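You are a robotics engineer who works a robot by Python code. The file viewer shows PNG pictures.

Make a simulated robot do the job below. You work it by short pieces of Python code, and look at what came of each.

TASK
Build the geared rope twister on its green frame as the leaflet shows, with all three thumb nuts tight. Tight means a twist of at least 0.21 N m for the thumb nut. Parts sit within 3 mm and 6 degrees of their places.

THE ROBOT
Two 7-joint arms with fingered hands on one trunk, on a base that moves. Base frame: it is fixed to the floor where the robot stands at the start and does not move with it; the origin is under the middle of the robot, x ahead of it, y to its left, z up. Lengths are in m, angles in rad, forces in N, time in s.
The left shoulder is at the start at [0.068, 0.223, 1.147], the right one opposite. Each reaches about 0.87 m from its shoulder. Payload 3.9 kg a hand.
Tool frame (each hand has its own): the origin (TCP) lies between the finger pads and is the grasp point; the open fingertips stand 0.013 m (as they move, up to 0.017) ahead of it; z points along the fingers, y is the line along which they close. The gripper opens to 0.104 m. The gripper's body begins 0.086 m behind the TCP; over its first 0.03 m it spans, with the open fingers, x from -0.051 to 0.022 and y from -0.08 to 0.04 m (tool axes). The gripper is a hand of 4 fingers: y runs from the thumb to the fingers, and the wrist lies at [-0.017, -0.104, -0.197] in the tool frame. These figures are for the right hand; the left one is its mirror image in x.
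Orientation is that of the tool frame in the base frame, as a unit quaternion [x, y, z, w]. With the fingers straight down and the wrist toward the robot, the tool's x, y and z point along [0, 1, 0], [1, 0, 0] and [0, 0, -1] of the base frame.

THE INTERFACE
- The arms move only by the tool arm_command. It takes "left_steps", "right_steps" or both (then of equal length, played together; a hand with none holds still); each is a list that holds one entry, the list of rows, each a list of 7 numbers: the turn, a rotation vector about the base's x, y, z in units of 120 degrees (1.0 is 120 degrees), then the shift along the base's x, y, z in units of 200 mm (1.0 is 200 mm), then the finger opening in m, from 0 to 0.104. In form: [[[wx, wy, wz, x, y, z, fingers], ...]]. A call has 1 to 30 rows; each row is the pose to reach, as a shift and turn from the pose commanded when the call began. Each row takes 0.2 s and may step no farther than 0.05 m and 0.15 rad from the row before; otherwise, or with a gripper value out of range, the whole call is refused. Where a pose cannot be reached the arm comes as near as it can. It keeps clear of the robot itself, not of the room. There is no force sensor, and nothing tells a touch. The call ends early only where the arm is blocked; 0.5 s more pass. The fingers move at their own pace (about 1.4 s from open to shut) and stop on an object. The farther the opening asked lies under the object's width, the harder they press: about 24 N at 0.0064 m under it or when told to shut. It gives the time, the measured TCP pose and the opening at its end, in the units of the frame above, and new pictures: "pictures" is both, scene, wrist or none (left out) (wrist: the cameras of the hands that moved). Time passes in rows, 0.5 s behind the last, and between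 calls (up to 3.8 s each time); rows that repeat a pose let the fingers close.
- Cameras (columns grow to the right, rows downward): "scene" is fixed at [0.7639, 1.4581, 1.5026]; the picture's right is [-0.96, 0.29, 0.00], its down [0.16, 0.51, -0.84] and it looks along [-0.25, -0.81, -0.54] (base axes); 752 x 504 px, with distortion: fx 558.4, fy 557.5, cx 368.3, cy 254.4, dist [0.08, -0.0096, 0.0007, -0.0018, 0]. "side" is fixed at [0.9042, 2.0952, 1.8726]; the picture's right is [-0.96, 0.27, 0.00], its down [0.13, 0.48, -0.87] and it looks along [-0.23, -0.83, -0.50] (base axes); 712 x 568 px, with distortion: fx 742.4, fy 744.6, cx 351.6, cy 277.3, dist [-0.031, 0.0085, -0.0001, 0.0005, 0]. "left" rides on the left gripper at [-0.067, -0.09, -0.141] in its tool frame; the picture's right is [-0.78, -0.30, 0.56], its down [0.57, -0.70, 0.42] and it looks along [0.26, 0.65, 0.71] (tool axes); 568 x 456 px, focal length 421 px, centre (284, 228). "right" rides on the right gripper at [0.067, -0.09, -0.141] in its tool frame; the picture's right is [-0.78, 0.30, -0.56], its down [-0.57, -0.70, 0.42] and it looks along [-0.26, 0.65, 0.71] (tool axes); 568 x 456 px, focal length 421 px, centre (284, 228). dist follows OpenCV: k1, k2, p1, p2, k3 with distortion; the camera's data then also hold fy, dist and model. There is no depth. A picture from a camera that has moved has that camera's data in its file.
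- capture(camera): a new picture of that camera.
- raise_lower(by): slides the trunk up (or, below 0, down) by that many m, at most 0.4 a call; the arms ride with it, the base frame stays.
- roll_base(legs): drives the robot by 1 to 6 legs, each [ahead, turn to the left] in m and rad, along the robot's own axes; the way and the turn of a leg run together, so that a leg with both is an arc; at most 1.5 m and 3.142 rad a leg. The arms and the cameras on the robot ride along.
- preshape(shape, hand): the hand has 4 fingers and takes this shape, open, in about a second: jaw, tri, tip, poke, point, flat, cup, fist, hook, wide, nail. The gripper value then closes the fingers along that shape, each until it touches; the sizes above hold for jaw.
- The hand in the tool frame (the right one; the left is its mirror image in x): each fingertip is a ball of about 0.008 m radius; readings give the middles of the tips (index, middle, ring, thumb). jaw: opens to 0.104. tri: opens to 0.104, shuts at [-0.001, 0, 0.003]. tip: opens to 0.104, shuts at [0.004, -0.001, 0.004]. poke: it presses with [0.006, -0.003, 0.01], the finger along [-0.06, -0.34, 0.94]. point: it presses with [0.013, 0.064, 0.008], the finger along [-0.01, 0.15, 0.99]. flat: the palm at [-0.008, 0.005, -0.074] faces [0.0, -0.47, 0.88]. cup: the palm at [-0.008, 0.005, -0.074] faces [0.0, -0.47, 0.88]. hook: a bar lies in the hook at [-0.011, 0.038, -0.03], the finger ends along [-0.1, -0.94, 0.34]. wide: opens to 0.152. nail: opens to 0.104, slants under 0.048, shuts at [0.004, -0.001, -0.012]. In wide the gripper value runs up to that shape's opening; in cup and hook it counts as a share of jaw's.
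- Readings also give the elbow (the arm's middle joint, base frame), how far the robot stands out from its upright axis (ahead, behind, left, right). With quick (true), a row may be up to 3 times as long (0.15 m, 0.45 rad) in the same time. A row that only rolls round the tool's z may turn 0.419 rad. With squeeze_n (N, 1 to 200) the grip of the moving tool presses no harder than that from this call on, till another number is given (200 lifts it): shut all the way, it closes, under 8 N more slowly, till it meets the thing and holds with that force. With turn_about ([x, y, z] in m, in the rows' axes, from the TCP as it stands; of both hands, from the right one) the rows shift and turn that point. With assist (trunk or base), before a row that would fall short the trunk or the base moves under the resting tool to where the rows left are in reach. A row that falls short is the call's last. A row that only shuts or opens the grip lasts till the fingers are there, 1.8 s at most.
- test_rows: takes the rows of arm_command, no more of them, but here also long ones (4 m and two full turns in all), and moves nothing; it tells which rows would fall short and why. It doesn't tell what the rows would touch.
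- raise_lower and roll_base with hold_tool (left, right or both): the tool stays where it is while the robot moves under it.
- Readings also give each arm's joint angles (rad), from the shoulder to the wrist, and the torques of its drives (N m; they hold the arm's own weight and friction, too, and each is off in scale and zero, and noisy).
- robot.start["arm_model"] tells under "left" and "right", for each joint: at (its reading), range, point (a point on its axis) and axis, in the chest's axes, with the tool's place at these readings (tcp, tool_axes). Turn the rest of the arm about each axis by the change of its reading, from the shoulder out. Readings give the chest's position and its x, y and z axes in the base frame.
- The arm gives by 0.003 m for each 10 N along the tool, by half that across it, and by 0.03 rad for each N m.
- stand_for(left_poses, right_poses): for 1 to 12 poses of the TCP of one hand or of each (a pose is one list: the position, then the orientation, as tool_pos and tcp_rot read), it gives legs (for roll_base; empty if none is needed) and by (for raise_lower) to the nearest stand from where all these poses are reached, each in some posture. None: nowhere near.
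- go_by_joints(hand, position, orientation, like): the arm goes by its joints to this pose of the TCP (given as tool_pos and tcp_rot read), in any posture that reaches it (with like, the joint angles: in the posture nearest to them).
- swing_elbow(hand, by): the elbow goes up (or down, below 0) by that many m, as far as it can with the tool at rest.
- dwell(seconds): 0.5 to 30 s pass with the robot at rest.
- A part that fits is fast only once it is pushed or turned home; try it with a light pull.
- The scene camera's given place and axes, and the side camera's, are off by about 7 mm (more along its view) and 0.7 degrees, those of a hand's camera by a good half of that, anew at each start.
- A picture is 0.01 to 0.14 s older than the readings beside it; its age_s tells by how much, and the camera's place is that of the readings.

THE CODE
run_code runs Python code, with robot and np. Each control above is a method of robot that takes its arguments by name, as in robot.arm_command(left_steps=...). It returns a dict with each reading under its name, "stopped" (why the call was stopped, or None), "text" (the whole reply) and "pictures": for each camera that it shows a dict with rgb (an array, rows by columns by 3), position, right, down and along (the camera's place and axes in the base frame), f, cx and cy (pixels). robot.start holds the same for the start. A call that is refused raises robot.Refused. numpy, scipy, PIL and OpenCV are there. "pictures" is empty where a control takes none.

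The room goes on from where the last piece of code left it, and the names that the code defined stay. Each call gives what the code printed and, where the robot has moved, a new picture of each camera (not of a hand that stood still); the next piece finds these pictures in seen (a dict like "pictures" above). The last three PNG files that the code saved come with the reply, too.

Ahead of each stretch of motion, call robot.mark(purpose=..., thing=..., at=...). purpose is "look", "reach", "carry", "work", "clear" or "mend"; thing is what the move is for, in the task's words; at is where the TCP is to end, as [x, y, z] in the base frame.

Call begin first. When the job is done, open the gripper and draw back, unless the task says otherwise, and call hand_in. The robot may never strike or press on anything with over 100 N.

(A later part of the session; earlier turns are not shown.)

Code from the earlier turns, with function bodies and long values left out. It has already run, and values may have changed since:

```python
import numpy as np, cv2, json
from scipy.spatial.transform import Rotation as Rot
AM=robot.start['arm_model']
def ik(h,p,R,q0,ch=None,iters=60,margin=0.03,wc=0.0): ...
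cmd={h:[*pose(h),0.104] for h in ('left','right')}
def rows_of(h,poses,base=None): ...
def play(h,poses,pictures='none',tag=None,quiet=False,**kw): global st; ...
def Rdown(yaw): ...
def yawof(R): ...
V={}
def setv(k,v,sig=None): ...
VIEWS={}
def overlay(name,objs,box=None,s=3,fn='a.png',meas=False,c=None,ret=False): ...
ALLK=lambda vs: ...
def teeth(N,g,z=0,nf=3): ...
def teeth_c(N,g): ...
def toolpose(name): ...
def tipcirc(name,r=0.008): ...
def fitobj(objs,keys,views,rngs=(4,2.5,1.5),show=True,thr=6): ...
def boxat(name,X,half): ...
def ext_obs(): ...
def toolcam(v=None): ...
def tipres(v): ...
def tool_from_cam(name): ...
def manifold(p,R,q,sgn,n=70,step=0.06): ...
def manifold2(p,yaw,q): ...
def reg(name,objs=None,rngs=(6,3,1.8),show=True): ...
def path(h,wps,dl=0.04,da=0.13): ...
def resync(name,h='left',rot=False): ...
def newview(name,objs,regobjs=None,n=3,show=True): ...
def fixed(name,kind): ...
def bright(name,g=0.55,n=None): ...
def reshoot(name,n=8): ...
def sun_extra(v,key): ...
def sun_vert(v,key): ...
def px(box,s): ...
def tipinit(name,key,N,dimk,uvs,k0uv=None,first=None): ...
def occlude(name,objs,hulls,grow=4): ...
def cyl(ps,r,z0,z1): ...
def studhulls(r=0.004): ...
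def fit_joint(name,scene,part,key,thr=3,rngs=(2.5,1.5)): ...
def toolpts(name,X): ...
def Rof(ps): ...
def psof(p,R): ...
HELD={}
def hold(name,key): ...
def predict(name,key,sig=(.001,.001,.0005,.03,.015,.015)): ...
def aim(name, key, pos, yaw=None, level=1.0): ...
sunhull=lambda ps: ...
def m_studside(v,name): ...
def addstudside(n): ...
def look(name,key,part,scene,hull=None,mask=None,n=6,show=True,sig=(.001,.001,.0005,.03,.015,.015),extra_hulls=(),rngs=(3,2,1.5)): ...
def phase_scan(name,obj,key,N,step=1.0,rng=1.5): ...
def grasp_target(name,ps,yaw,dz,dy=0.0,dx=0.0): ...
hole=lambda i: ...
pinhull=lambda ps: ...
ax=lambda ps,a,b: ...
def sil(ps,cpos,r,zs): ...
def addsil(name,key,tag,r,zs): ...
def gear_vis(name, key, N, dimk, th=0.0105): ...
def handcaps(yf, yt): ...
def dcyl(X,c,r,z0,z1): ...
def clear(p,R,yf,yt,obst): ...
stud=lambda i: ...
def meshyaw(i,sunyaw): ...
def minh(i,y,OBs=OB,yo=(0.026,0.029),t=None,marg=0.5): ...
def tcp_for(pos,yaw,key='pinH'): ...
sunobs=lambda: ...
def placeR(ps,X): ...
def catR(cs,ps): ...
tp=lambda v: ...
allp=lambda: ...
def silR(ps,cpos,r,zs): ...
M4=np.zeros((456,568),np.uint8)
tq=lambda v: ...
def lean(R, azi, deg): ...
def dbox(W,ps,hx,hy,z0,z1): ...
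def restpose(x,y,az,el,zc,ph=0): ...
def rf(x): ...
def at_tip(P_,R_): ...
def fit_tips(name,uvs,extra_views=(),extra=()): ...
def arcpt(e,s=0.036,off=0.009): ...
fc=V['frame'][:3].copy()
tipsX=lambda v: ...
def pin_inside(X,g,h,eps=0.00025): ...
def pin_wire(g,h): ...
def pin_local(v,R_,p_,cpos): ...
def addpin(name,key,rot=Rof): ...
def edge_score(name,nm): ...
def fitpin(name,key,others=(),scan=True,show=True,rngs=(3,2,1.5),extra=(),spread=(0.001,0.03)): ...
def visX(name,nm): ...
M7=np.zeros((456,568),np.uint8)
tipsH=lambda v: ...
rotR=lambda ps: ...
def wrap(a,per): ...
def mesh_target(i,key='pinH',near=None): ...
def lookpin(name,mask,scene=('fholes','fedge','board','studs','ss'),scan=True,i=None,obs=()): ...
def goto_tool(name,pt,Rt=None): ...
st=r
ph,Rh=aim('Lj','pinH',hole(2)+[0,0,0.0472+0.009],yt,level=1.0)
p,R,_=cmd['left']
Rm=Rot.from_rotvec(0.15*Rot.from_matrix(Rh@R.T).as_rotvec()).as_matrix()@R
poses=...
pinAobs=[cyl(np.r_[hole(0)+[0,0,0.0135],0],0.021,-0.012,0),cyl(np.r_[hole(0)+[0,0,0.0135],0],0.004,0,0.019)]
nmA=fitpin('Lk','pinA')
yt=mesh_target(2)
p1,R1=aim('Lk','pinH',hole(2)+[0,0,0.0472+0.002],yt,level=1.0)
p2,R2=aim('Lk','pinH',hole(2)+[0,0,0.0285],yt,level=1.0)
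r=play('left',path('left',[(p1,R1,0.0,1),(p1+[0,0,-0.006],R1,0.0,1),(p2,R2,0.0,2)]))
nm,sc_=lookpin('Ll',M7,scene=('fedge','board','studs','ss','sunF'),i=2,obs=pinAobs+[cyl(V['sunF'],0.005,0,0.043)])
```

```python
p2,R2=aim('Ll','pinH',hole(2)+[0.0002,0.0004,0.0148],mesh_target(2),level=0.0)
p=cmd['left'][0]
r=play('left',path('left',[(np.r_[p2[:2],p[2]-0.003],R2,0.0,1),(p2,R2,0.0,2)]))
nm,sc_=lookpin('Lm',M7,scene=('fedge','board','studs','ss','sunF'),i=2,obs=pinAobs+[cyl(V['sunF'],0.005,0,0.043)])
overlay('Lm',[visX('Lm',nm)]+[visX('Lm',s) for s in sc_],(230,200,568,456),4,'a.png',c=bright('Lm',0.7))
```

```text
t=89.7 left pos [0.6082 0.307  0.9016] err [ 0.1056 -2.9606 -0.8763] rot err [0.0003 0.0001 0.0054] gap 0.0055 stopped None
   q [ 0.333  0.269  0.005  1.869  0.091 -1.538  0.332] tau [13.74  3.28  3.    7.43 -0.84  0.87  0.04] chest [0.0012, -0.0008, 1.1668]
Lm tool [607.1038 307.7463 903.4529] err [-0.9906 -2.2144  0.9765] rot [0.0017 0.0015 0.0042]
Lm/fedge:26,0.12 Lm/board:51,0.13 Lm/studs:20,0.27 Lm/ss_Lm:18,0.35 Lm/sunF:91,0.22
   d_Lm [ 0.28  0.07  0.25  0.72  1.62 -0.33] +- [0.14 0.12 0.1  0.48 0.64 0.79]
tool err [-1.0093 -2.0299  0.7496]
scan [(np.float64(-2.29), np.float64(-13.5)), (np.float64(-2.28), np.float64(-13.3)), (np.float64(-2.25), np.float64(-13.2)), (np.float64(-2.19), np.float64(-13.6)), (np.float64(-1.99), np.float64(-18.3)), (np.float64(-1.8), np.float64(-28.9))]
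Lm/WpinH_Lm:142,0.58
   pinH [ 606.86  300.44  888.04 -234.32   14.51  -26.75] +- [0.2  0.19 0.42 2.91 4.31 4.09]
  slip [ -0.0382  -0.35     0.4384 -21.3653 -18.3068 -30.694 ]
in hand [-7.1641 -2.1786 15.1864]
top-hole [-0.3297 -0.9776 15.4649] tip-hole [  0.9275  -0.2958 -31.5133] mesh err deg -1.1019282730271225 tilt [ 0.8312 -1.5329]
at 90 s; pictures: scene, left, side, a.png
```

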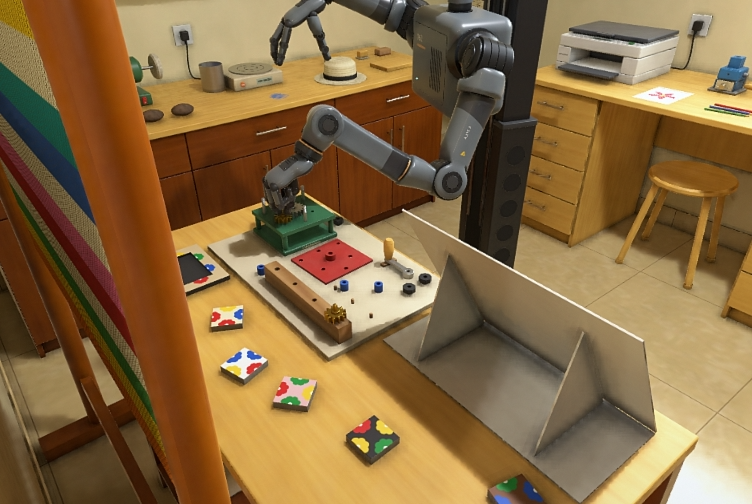

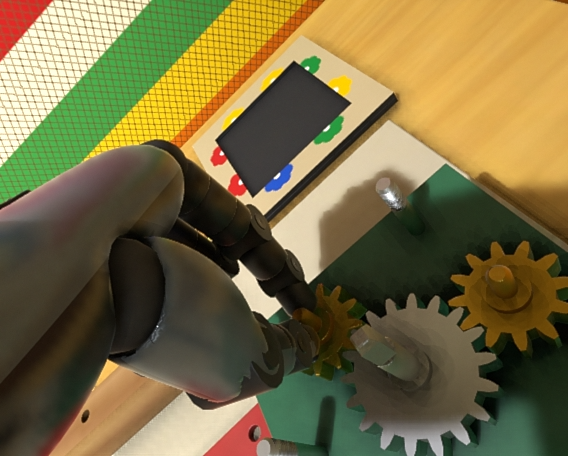

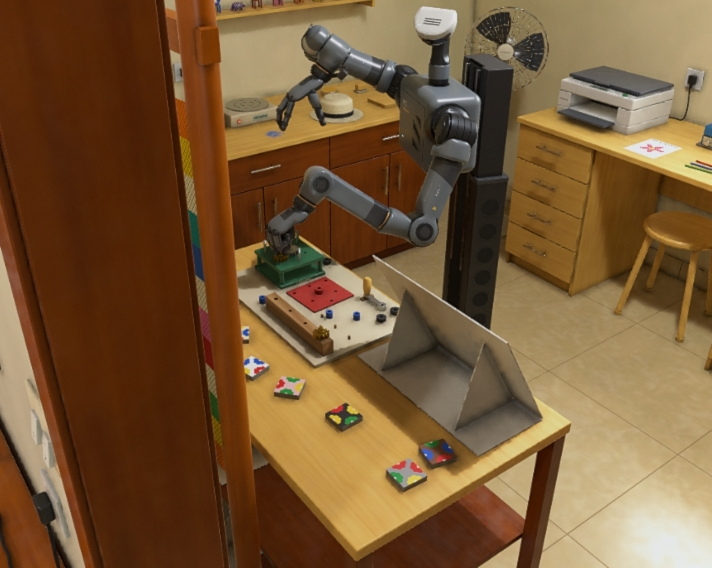

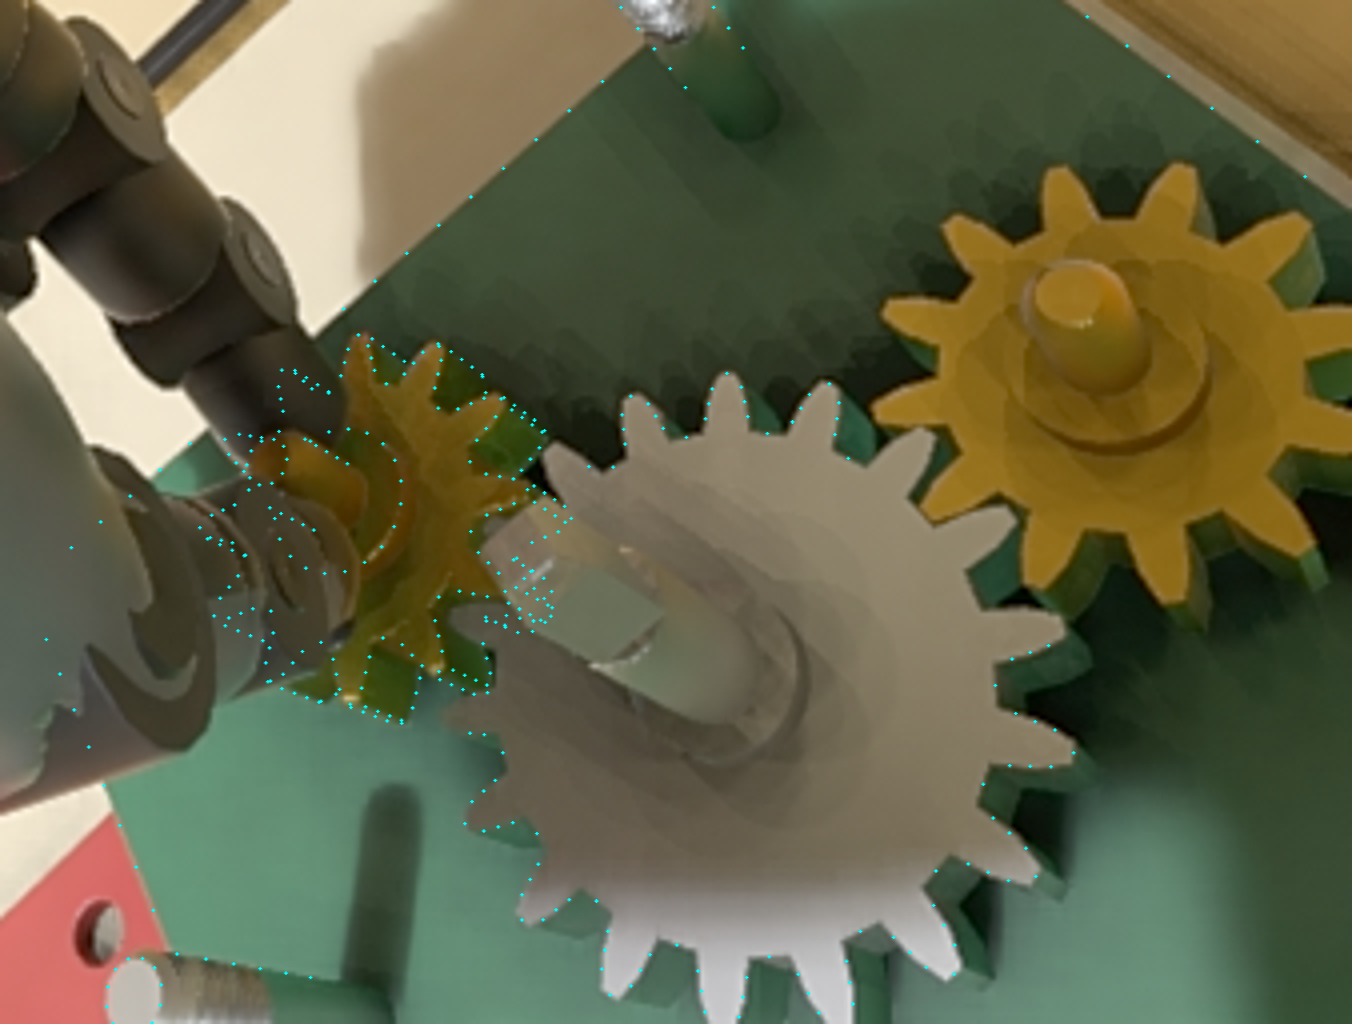

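```python
setv('pin2',[0.578,0.6535,0.8601,V['pin2'][3]],[.003,.003,.0002,.5])
VIEWS['Lj'].setdefault('exvis',{})['pin2']=lambda X: X[:,2]>0.847
nm=fitpin('Lj','pin2',spread=(0.002,0.03)); print(V['pin2'],np.degrees(V['pin2'][3]))
overlay('Lj',[visX('Lj',nm)],(180,360,320,456),6,'a.png',c=bright('Lj',0.7))
p,R,_=cmd['left']
tm=np.array([-0.0058,-0.0018,0.0035])
R3=Rdown(50); P3=V['pin2'][:3]+[0,0,0.0115]; g3=P3-R3@tm; hov=g3+[0,0,0.006]
A=[(p,R,0.016,1),(p+[0,0.001,0.014],R,0.016,1),(p+[0.001,0.012,0.045],R,0.018,1)]
B=[(p+[0.001,0.05,0.056],Rdown(14),0.02,1),(hov+[0.004,-0.05,0.04],R3,0.022),(hov+[0.001,-0.015,0.026],R3,0.022,1),(hov+[0,-0.002,0.012],R3,0.022,1),(hov,R3,0.02,1)]
print(robot.test_rows(left_steps=rows_of('left',path('left',A+B,0.045)))['text'][:200])
q,e=ik('left',hov,R3,st['left_joint angles']); print(q,e)
```

```text
scan [(np.float64(-2.44), np.float64(2.5)), (np.float64(-2.43), np.float64(4.3)), (np.float64(-2.29), np.float64(27.3)), (np.float64(-2.25), np.float64(27.3)), (np.float64(-2.04), np.float64(13.3)), (np.float64(-2.0), np.float64(19.6))]
Lj/Wpin2_Lj:102,0.46
   pin2 [577.55 655.   860.14  83.73] +- [0.08 0.17 0.19 4.06]
[0.5776 0.655  0.8601 0.0837] 4.7975819954857135
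every row is in reach
left fingertips at the last pose, as now bent (base frame): [[0.584, 0.66, 0.878], [0.564, 0.664, 0.938], [0.548, 0.676, 0.945], [0.568, 0.652, 0.878]]
[ 0.4728  0.6283  0.4192  1.1884  0.0876 -1.2986  0.4278] 1.4222608261739882e-07
at 90 s; pictures: scene, side, a.png
```

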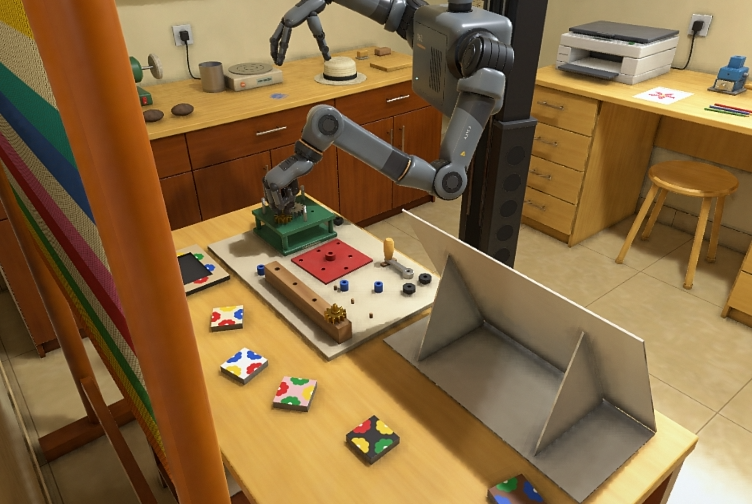

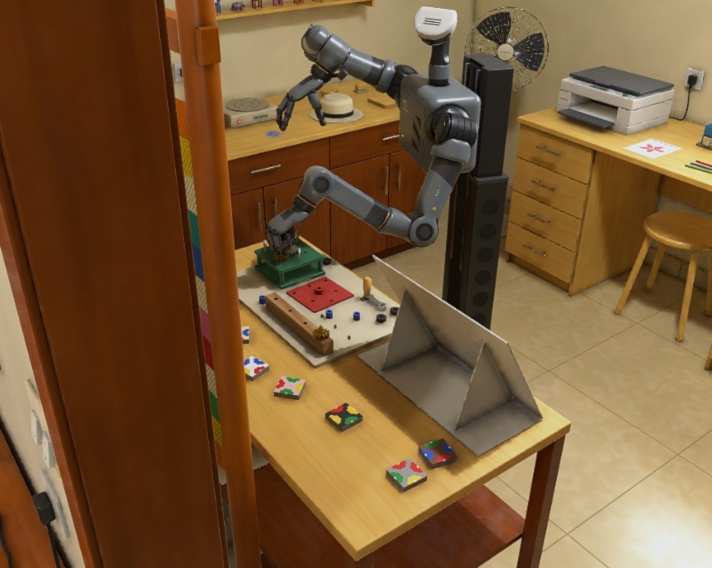

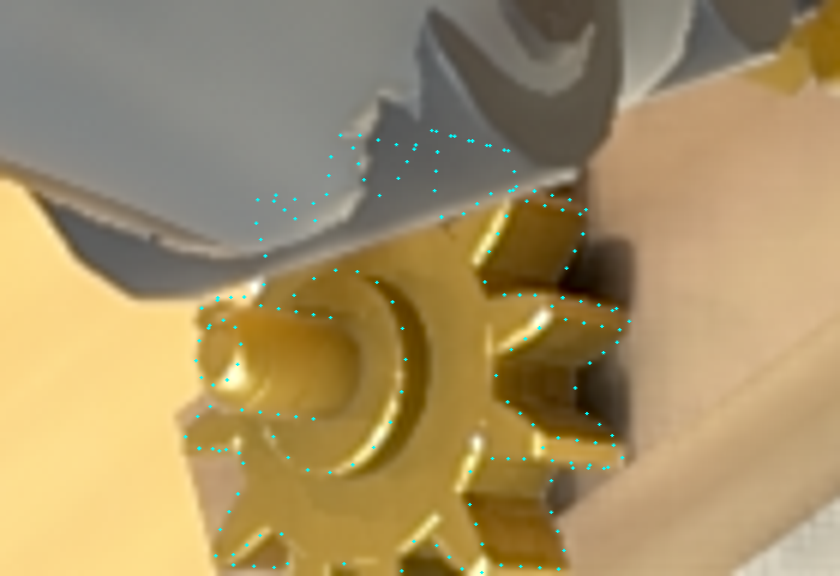

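```python
R3=Rdown(57); g3=P3-R3@tm; hov=g3+[0,0,0.005]
B=[(p+[0.001,0.05,0.056],Rdown(14),0.02,1),(hov+[0.004,-0.05,0.04],R3,0.022),(hov+[0.001,-0.015,0.028],R3,0.022,1),(hov+[0,-0.002,0.014],R3,0.022,1),(hov,R3,0.02,1)]
for yw in (33,44,63):
    print(yw,ik('left',hole(1)+[0,0,0.07],Rdown(yw),st['left_joint angles']))
print(AM['left']['range'])
robot.mark(purpose='clear',thing='brass pinion 2',at=[float(x) for x in A[-1][0]])
r=play('left',path('left',A,0.045))
robot.mark(purpose='reach',thing='brass pinion 3',at=[float(x) for x in g3])
r=play('left',path('left',B,0.045))
look('Ln',None,None,[],None,M4)
VIEWS['Ln'].setdefault('exvis',{})['pin2']=lambda X: X[:,2]>0.847
setv('pin2',np.r_[V['pin2'][:2],0.8601,V['pin2'][3]],[.002,.002,.0003,.5])
nm=fitpin('Ln','pin2',spread=(0.001,0.03)); hold('Ln','pin2')
overlay('Ln',[visX('Ln',nm)],boxat('Ln',V['pin2'][:3],80),6,'a.png',c=bright('Ln',0.6))
```

```text
33 (array([ 0.2903,  0.1633, -0.1209,  2.0969, -0.2491, -1.8693,  0.6503]), np.float64(1.8445226525286804e-06))
44 (array([ 0.3252,  0.1246, -0.1406,  2.0363, -0.3784, -1.9269,  0.7873]), np.float64(2.439430629065338e-08))
63 (array([ 0.406 , -0.0627, -0.0662,  1.8852, -0.6931, -1.9716,  0.9224]), np.float64(1.5455029326694858e-05))
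[[-1.15192, 2.96706], [-0.40143, 2.56563], [-2.56563, 2.56563], [0.03491, 2.51327], [-2.86234, 2.86234], [-2.00713, 2.00713], [-3.00197, 3.00197]]
t=91.6 left pos [0.6096 0.3212 0.9482] err [ 0.5056 -0.7606  0.7237] rot err [0.0003 0.0001 0.0038] gap 0.0172 stopped None
   q [ 0.415  0.305  0.054  1.888  0.138 -1.642  0.309] tau [13.77  4.35  2.91  6.09 -0.79  0.73  0.05] chest [0.0011, -0.0008, 1.1668]
t=94.1 left pos [0.5732 0.6591 0.8813] err [-0.4672 -0.5666  1.1636] rot err [0.0025 0.0013 0.0001] gap 0.0205 stopped None
   q [ 0.49   0.611  0.403  1.175 -0.003 -1.326  0.562] tau [13.48 10.7   2.71  7.61 -1.09  0.67  0.06] chest [0.0011, -0.0007, 1.1668]
Ln tool [572.2616 658.682  881.1694] err [-1.4057 -0.9846  1.033 ] rot [0.0018 0.0027 0.0002]
scan [(np.float64(-2.79), np.float64(5.5)), (np.float64(-2.76), np.float64(5.4)), (np.float64(-2.76), np.float64(6.1)), (np.float64(-2.68), np.float64(5.4)), (np.float64(-2.02), np.float64(13.8)), (np.float64(-1.92), np.float64(-11.3))]
Ln/Wpin2_Ln:193,0.55
   pin2 [577.77 654.51 860.43  98.27] +- [0.03 0.16 0.24 2.07]
in hand [-6.9588 -0.5064 20.7182]
at 94 s; pictures: scene, left, side, a.png
```

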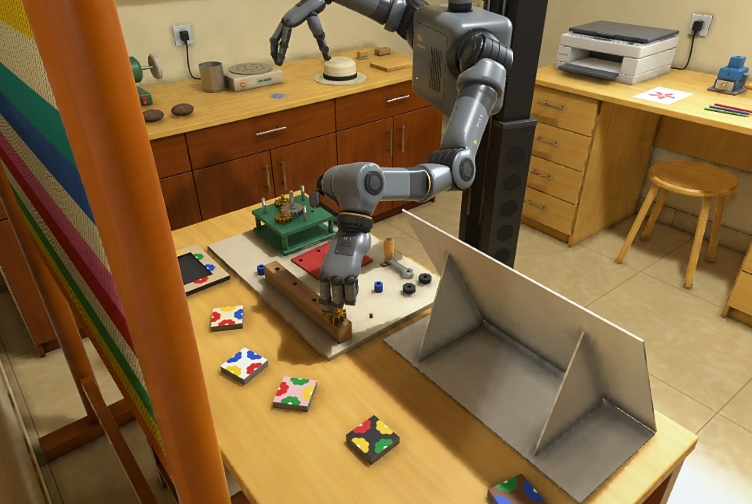

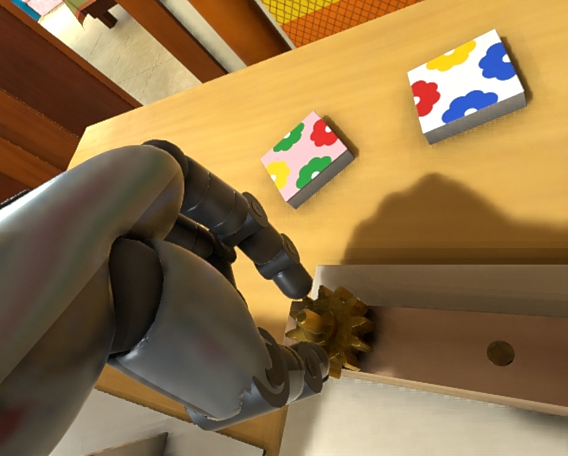

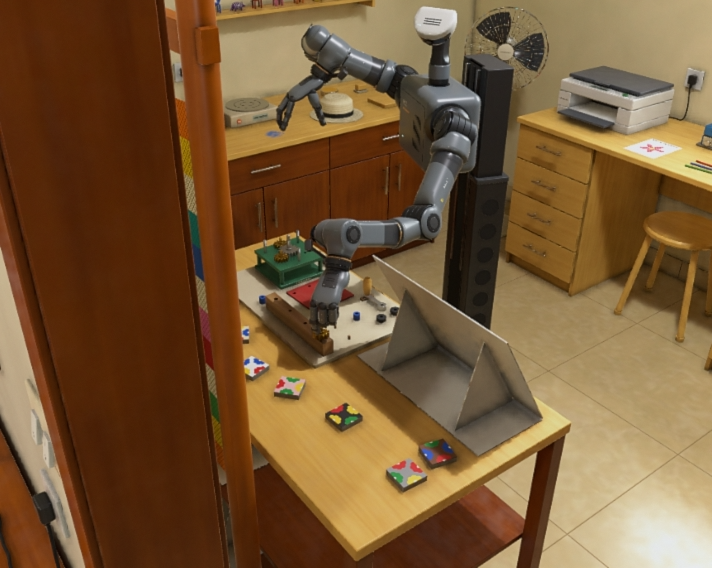

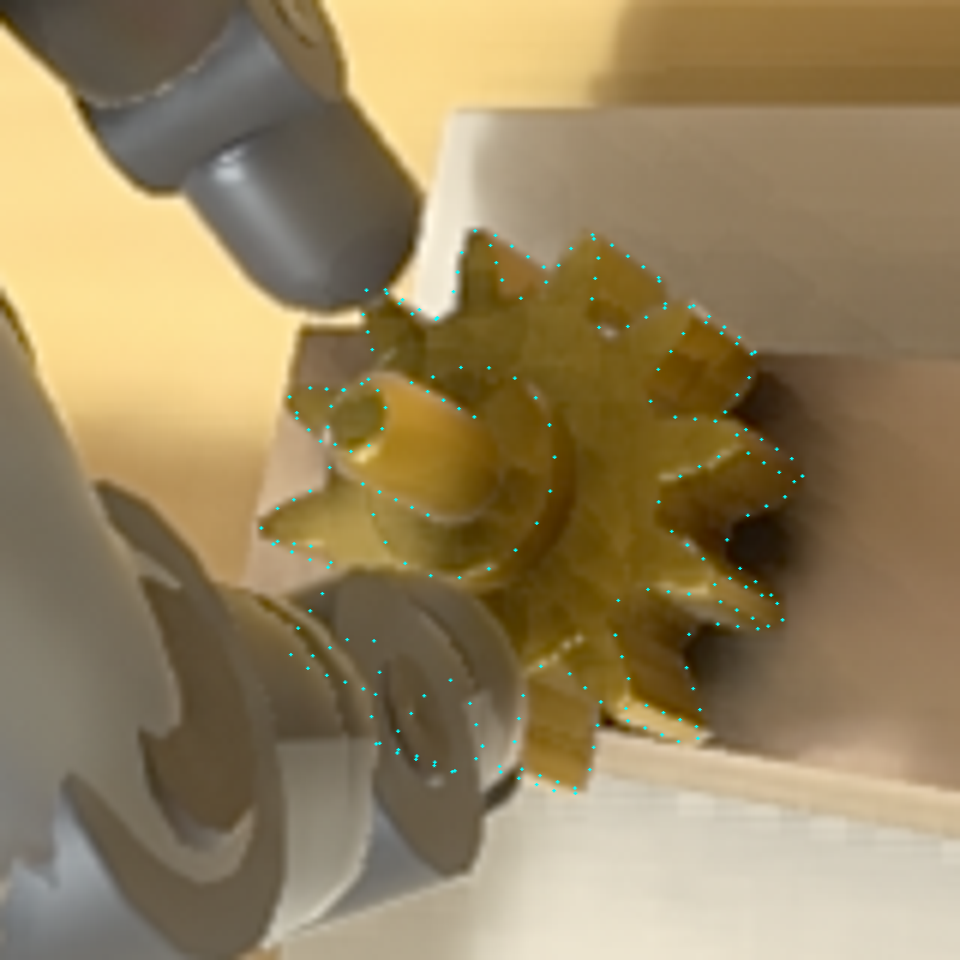

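```python
pc,Rc=tool_from_cam('Ln'); P=V['pin2'][:3]+[0,0,0.0115]
pg,Rg=goto_tool('Ln',P-Rc@tm)
r=play('left',path('left',[(pg,Rg,0.016,1)]))
look('Lo',None,None,[],None,M4)
VIEWS['Lo'].setdefault('exvis',{})['pin2']=lambda X: X[:,2]>0.847
setv('pin2',np.r_[V['pin2'][:2],0.8602,V['pin2'][3]],[.002,.002,.0003,.5])
nm=fitpin('Lo','pin2',scan=False); hold('Lo','pin2')
x=HELD['pin2'][0][0]
if -0.0068<x<-0.0046:
    r=play('left',path('left',[(pg,Rg,0.0,1),(pg,Rg,0.0,3)]))
    robot.mark(purpose='carry',thing='brass pinion 3',at=[float(x) for x in hole(1)+[0,0,0.030]])
    r=play('left',path('left',[(pg+[0,0,0.008],Rg,0.0,1),(pg+[0,0,0.026],Rg,0.0,1)]))
    print(r['left_fingertips'])
    look('Lp',None,None,[],pinhull,M7)
    VIEWS['Lp'].setdefault('exvis',{})['pinH']=lambda X: X[:,2]>0.848
    HELD['pinH']=HELD['pin2']; predict('Lp','pinH',(.002,.002,.001,.3,.04,.04))
    nm=fitpin('Lp','pinH',scan=True); hold('Lp','pinH')
    overlay('Lp',[visX('Lp',nm)],boxat('Lp',V['pinH'][:3],100),5,'a.png',c=bright('Lp',0.7))
```

```text
t=94.7 left pos [0.5752 0.6616 0.8741] err [-0.0966  1.4479 -0.3145] rot err [0.0006 0.0019 0.0001] gap 0.0175 stopped None
   q [ 0.494  0.609  0.398  1.152 -0.005 -1.307  0.565] tau [13.67 11.05  2.71  7.24 -0.96  0.64  0.01] chest [0.001, -0.0009, 1.1668]
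Lo tool [574.5802 659.4177 875.1856] err [-0.7164 -0.7343  0.771 ] rot [0.0021 0.0004 0.001 ]
Lo/Wpin2_Lo:176,0.48
   pin2 [577.93 653.73 860.25  92.69] +- [0.03 0.16 0.24 2.22]
in hand [-5.9304 -2.9787 14.9257]
t=96.4 left pos [0.5744 0.6601 0.8757] err [-0.8966 -0.0521  1.2855] rot err [ 0.0038 -0.0011  0.002 ] gap 0.0082 stopped None
   q [ 0.494  0.611  0.398  1.154 -0.005 -1.307  0.565] tau [13.13 10.47  2.55  6.57 -0.85  0.42 -0.02] chest [0.0009, -0.001, 1.1668]
t=97.3 left pos [0.5743 0.66   0.8999] err [-0.9966 -0.1521 -0.5145] rot err [0.0044 0.0008 0.0001] gap 0.0059 stopped None
   q [ 0.511  0.625  0.407  1.19   0.    -1.367  0.55 ] tau [14.45 11.53  2.9   7.68 -1.14  0.57 -0.04] chest [0.0012, -0.0009, 1.1668]
[[-0.0067, 0.0073, 0.0033], [0.0108, -0.002, -0.0574], [0.0295, -0.0055, -0.0641], [0.0007, -0.0109, 0.0016]]
Lp tool [573.2671 658.4708 901.754 ] err [-2.0295 -1.6813  1.3395] rot [0.0018 0.0012 0.001 ]
scan [(np.float64(-3.23), np.float64(-6.3)), (np.float64(-3.21), np.float64(-6.3)), (np.float64(-3.13), np.float64(23.4)), (np.float64(-3.1), np.float64(-5.1)), (np.float64(-3.05), np.float64(-5.8)), (np.float64(-3.04), np.float64(23.6))]
Lp/WpinH_Lp:133,0.38
   pinH [ 577.07  653.95  885.64 -107.43  -29.25   24.11] +- [0.05 0.28 0.44 3.35 7.44 4.84]
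in hand [-5.6809 -1.7361 16.1052]
at 97 s; pictures: scene, left, side, a.png
```

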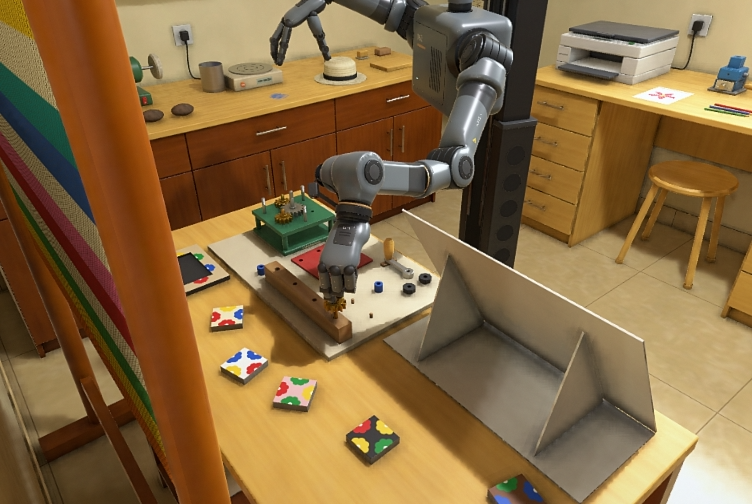

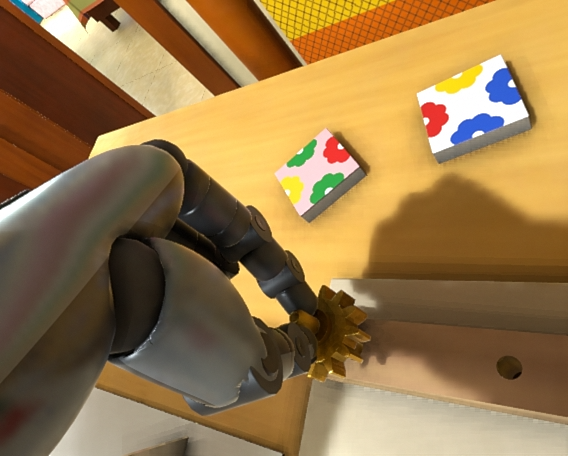

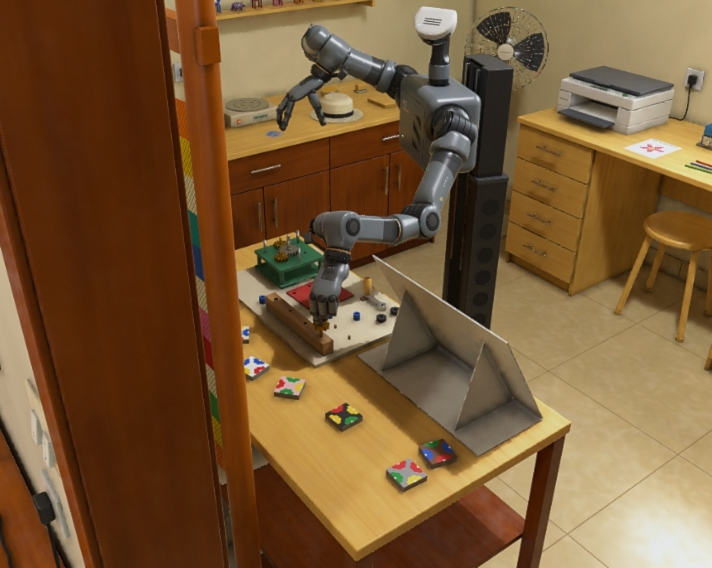

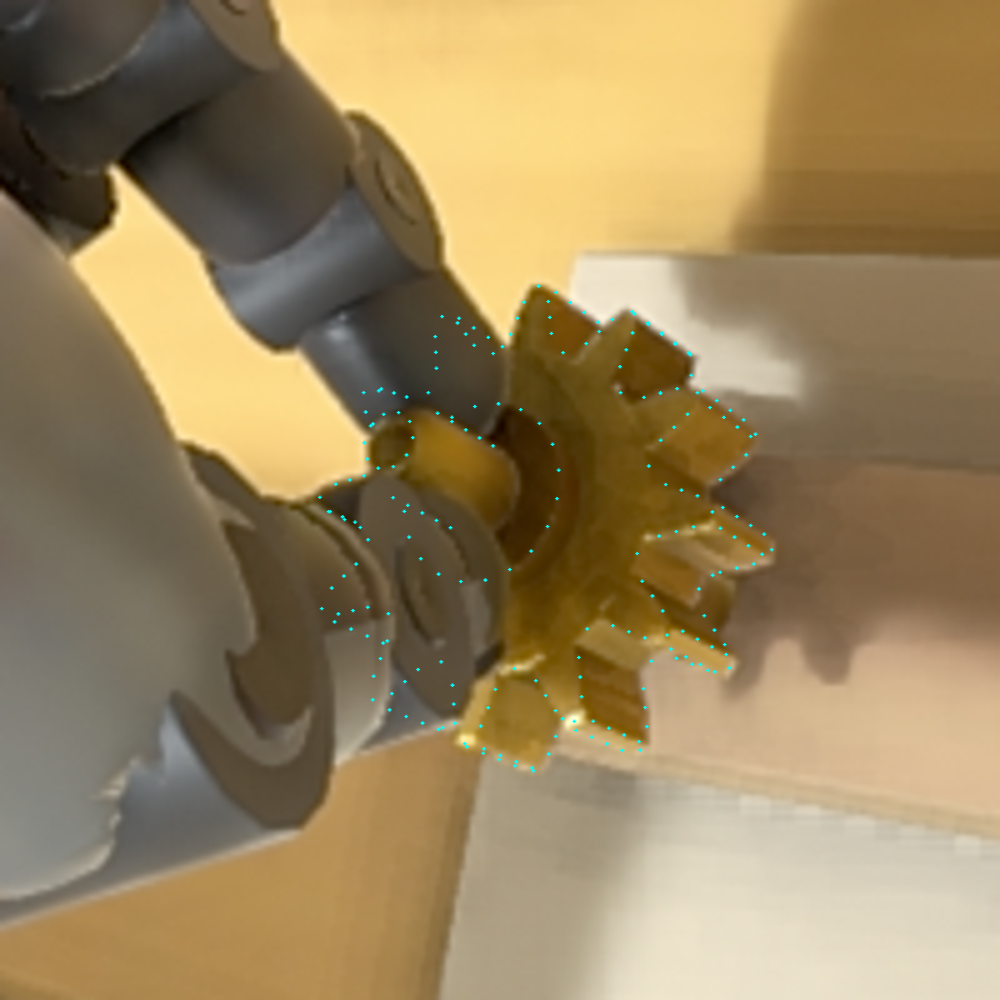

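```python
yt=mesh_target(1)+np.radians(3.0); print(np.degrees(yt),np.degrees(V['pinH'][3]))
ph,Rh=aim('Lp','pinH',hole(1)+[0,0,0.0472+0.009],yt,level=1.0)
p,R,_=cmd['left']; print(ph,yawof(Rh),ik('left',ph,Rh,st['left_joint angles']))
ph2,Rh2=aim('Lp','pinH',hole(1)+[0,0,0.0472+0.009],yt-np.pi/6,level=1.0); print(ph2,yawof(Rh2),ik('left',ph2,Rh2,st['left_joint angles']))
OB={'sun':(V['sunF'][:2],0.005,0.88,0.929),'L':(stud(2)[:2],0.004,0.87,0.913),'N':(stud(0)[:2],0.004,0.87,0.913)}
for a,b in ((ph,Rh),(ph2,Rh2)): print(clear(a-[0,0,0.042],b,0.015,0.017,OB))
```

```text
-9.323700859981273 -6.155137887598273
[0.532  0.2807 0.9436] 53.836063984590226 (array([ 0.3372,  0.0873, -0.1491,  1.9911, -0.5154, -1.9503,  0.8959]), np.float64(9.855118464581127e-08))
[0.5347 0.2821 0.9436] 23.836063984590233 (array([ 0.2453,  0.1663, -0.073 ,  2.1499, -0.1664, -1.7812,  0.4951]), np.float64(1.71564987544346e-07))
{'sun': 21.9, 'L': 0.4, 'N': 32.5}
{'sun': 7.0, 'L': -1.5, 'N': 49.3}
at 97 s; pictures: none, as the robot has not moved
```

```python
ph,Rh=ph2,Rh2
Rm=Rot.from_rotvec(0.08*Rot.from_matrix(Rh@R.T).as_rotvec()).as_matrix()@R
poses=path('left',[(p+[0,0,0.018],R,0.0,1),(p+[-0.001,-0.008,0.033],R,0.0,1),(p+[-0.004,-0.03,0.044],Rm,0.0,1),(ph+[-0.008,0.04,0.005],Rh,0.0,8),(ph+[-0.004,0.013,0.002],Rh,0.0,1),(ph,Rh,0.0,1),(ph,Rh,0.0,1)])
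print(robot.test_rows(left_steps=rows_of('left',poses))['text'][:100])
r=play('left',poses); print(r['left_fingertips'])
pinAobs=[cyl(np.r_[hole(i)+[0,0,0.0135],0],*a) for i in (0,2) for a in ((0.021,-0.012,0),(0.004,0,0.019))]
nm,sc_=lookpin('Lq',M7,scene=('fholes','fedge','board','studs','ss','sunF'),i=1,obs=pinAobs+[cyl(V['sunF'],0.005,0,0.043)])
overlay('Lq',[visX('Lq',nm)]+[visX('Lq',s) for s in sc_],(200,130,568,456),3.5,'a.png',c=bright('Lq',0.7))
```

```text
every row is in reach
left fingertips at the last pose, as now bent (base frame): [[0.544, 0.278, 0.
t=100.4 left pos [0.5343 0.2818 0.9427] err [-0.3973 -0.284  -0.8853] rot err [ 0.0046 -0.0053  0.0044] gap 0.0054 stopped None
   q [ 0.237  0.199 -0.096  2.152 -0.15  -1.775  0.531] tau [11.35  1.1   2.7   6.74 -0.82  0.79  0.  ] chest [0.0005, -0.0008, 1.1671]
[[-0.0067, 0.0073, 0.0033], [0.0108, -0.002, -0.0574], [0.0295, -0.0055, -0.0641], [0.0002, -0.0098, 0.0026]]
Lq tool [534.7937 282.0885 942.3423] err [ 0.0963  0.0044 -1.243 ] rot [ 0.0028 -0.0035  0.0029]
Lq/fholes:9,0.21 Lq/fedge:61,0.21 Lq/board:64,0.13 Lq/studs:21,0.23 Lq/ss_Lq:24,0.59 Lq/sunF:54,0.21
   d_Lq [ 0.81  0.67 -1.13 -0.33  2.34 -1.4 ] +- [0.19 0.15 0.14 0.45 0.7  0.84]
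tool err [-0.971  -0.7018 -0.9445]
scan [(np.float64(-2.96), np.float64(-36.0)), (np.float64(-2.93), np.float64(-36.1)), (np.float64(-2.86), np.float64(-36.2)), (np.float64(-2.82), np.float64(-65.8)), (np.float64(-2.8), np.float64(-36.4)), (np.float64(-2.31), np.float64(-41.8))]
Lq/WpinH_Lq:150,0.44
   pinH [ 535.26  274.56  926.65 -627.74   14.45  -20.36] +- [0.14 0.21 0.38 2.94 4.18 3.37]
  slip [  0.1729  -1.2029   0.1743  56.865   11.0474 -16.7378]
in hand [-6.8503 -2.0594 15.9175]
top-hole [ 1.2997 -0.1661 54.0759] tip-hole [2.2566 0.5131 7.0905] mesh err deg 6.356972413943478 tilt [ 0.8281 -1.1667]
at 100 s; pictures: scene, left, side, a.png
```

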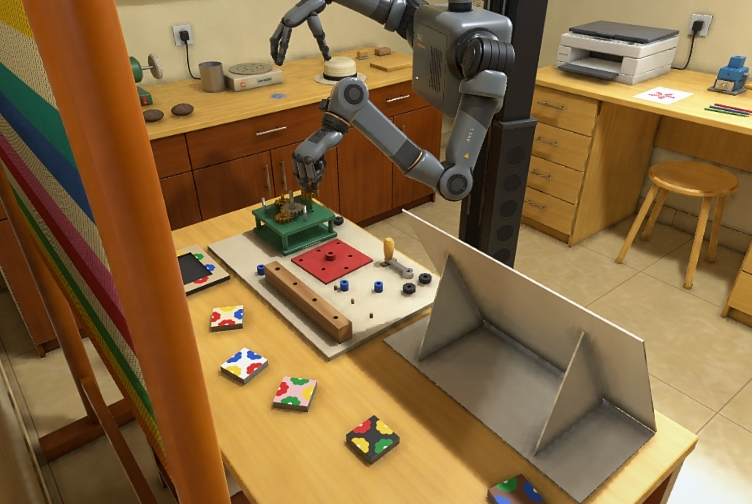

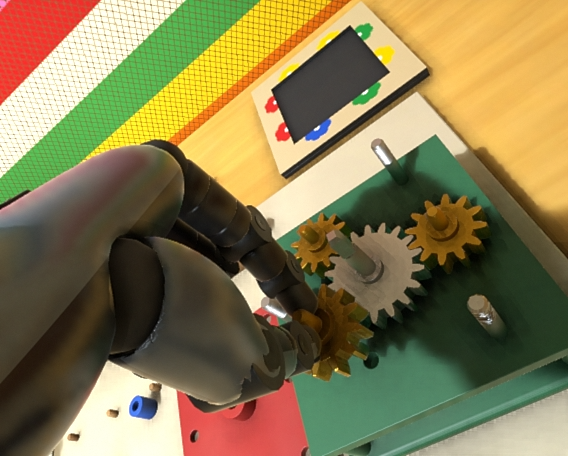

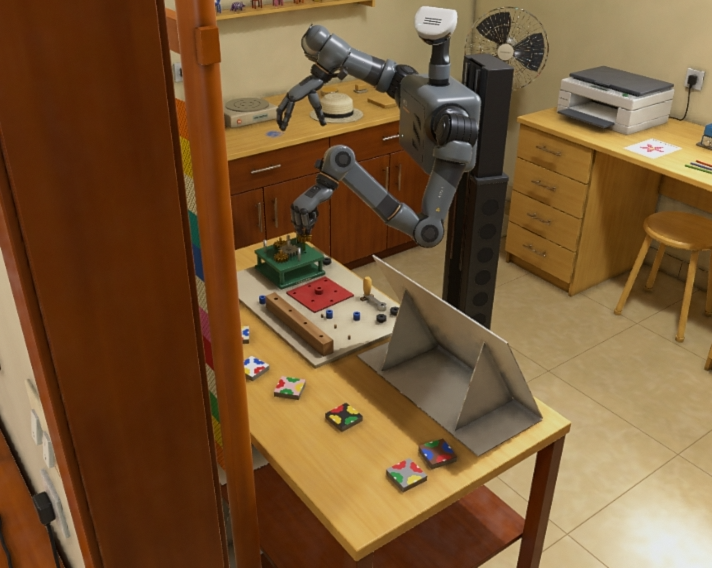

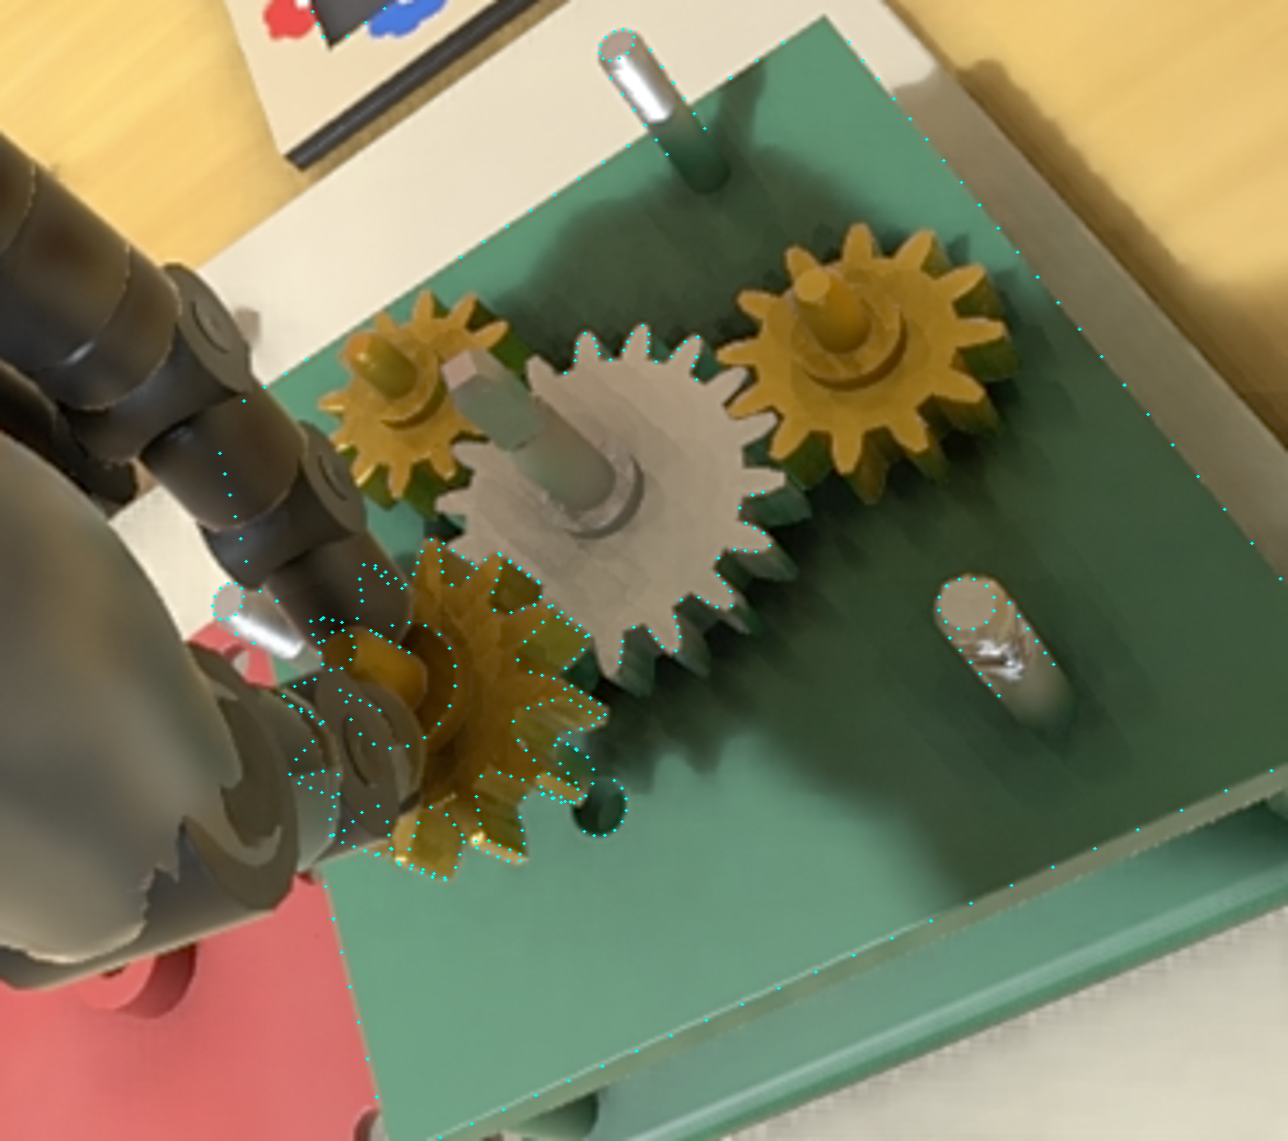

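```python
setv('sunF',V['sunF'],[.0005,.0005,.0003,.1,.005,.005])
fitobj(['sunF'],['sunF'],['Lq'],(3,2,1.5),True,thr=3); print(np.degrees(V['sunF'][3]),(V['sunF'][:3]-fc)*1000)
setv('pinB',np.r_[hole(2)+[0,0,0.014],np.radians(17.7),0,0],[.001,.001,.001,.3,.01,.01]); nmB=fitpin('Lq','pinB'); print((V['pinB'][:3]-hole(2))*1000,np.degrees(V['pinB'][3:]))
yt=mesh_target(1)+np.radians(1.0)
p1,R1=aim('Lq','pinH',hole(1)+[0,0.0004,0.0472+0.002],yt,level=1.0)
p2,R2=aim('Lq','pinH',hole(1)+[0,0.0008,0.028],yt,level=1.0)
r=play('left',path('left',[(p1+[0,0,0.002],R1,0.0,1),(p1,R1,0.0,1),(p1+[0,0,-0.006],R1,0.0,1),(p2,R2,0.0,2)])); print(r['left_fingertips'])
nm,sc_=lookpin('Lr',M7,scene=('fedge','board','studs','ss','sunF'),i=1,obs=pinAobs+[cyl(V['sunF'],0.005,0,0.043)])
overlay('Lr',[visX('Lr',nm)]+[visX('Lr',s) for s in sc_],(200,130,568,456),3.5,'a.png',c=bright('Lr',0.7))
```

```text
Lq/sunF:54,0.16
   sunF [578.54 266.48 886.48 377.22   1.74  -5.62] +- [0.17 0.12 0.27 3.09 4.74 3.98]
21.613215161986485 [ 0.2537 -0.449  13.8996]
scan [(np.float64(-2.64), np.float64(22.7)), (np.float64(-2.63), np.float64(23.4)), (np.float64(-2.6), np.float64(22.8)), (np.float64(-2.59), np.float64(-6.6)), (np.float64(-2.27), np.float64(19.0)), (np.float64(-2.03), np.float64(9.4))]
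Lq/WpinB_Lq:189,0.45
   pinB [606.55 301.32 886.33 397.28   4.11 -15.27] +- [0.31 0.29 0.47 3.66 4.2  4.12]
[-0.6418 -0.0952 13.7498] [22.7625  0.2354 -0.8748]
t=101.8 left pos [0.534  0.2836 0.9159] err [-0.3897  0.2366 -1.5371] rot err [ 0.0001 -0.001  -0.0011] gap 0.0054 stopped None
   q [ 0.185  0.201 -0.068  2.14  -0.063 -1.702  0.452] tau [10.79  1.46  2.7   7.16 -0.94  0.88  0.01] chest [0.0007, -0.001, 1.1671]
[[-0.0067, 0.0073, 0.0033], [0.0108, -0.002, -0.0574], [0.0295, -0.0055, -0.0641], [0.0002, -0.0098, 0.0026]]
Lr tool [535.1177 284.7401 916.4791] err [ 0.728   1.3768 -0.958 ] rot [ 0.0002 -0.0006 -0.0003]
Lr/fedge:61,0.15 Lr/board:64,0.13 Lr/studs:21,0.32 Lr/ss_Lr:24,0.45 Lr/sunF:52,0.16
   d_Lr [ 0.79  0.62 -1.66 -0.39  1.06 -0.28] +- [0.16 0.13 0.13 0.45 0.64 0.83]
tool err [-0.6426  0.312  -0.3634]
scan [(np.float64(-2.72), np.float64(-41.6)), (np.float64(-2.71), np.float64(-41.9)), (np.float64(-2.68), np.float64(-41.0)), (np.float64(-2.66), np.float64(-41.0)), (np.float64(-2.64), np.float64(-41.1)), (np.float64(-2.59), np.float64(-71.3))]
Lr/WpinH_Lr:150,0.39
   pinH [ 534.02  275.91  901.39 -717.92  -34.45    8.33] +- [0.15 0.18 0.37 2.98 5.45 4.  ]
  slip [ -0.2063  -0.5593   0.2033   6.8509 -30.4654   5.3968]
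in hand [-7.3174 -2.429  15.7127]
top-hole [ 0.0535  1.1894 28.8115] tip-hole [ -0.3378  -0.4293 -18.159 ] mesh err deg 1.2154445260729305 tilt [-1.9737  0.4771]
at 102 s; pictures: scene, left, side, a.png
```

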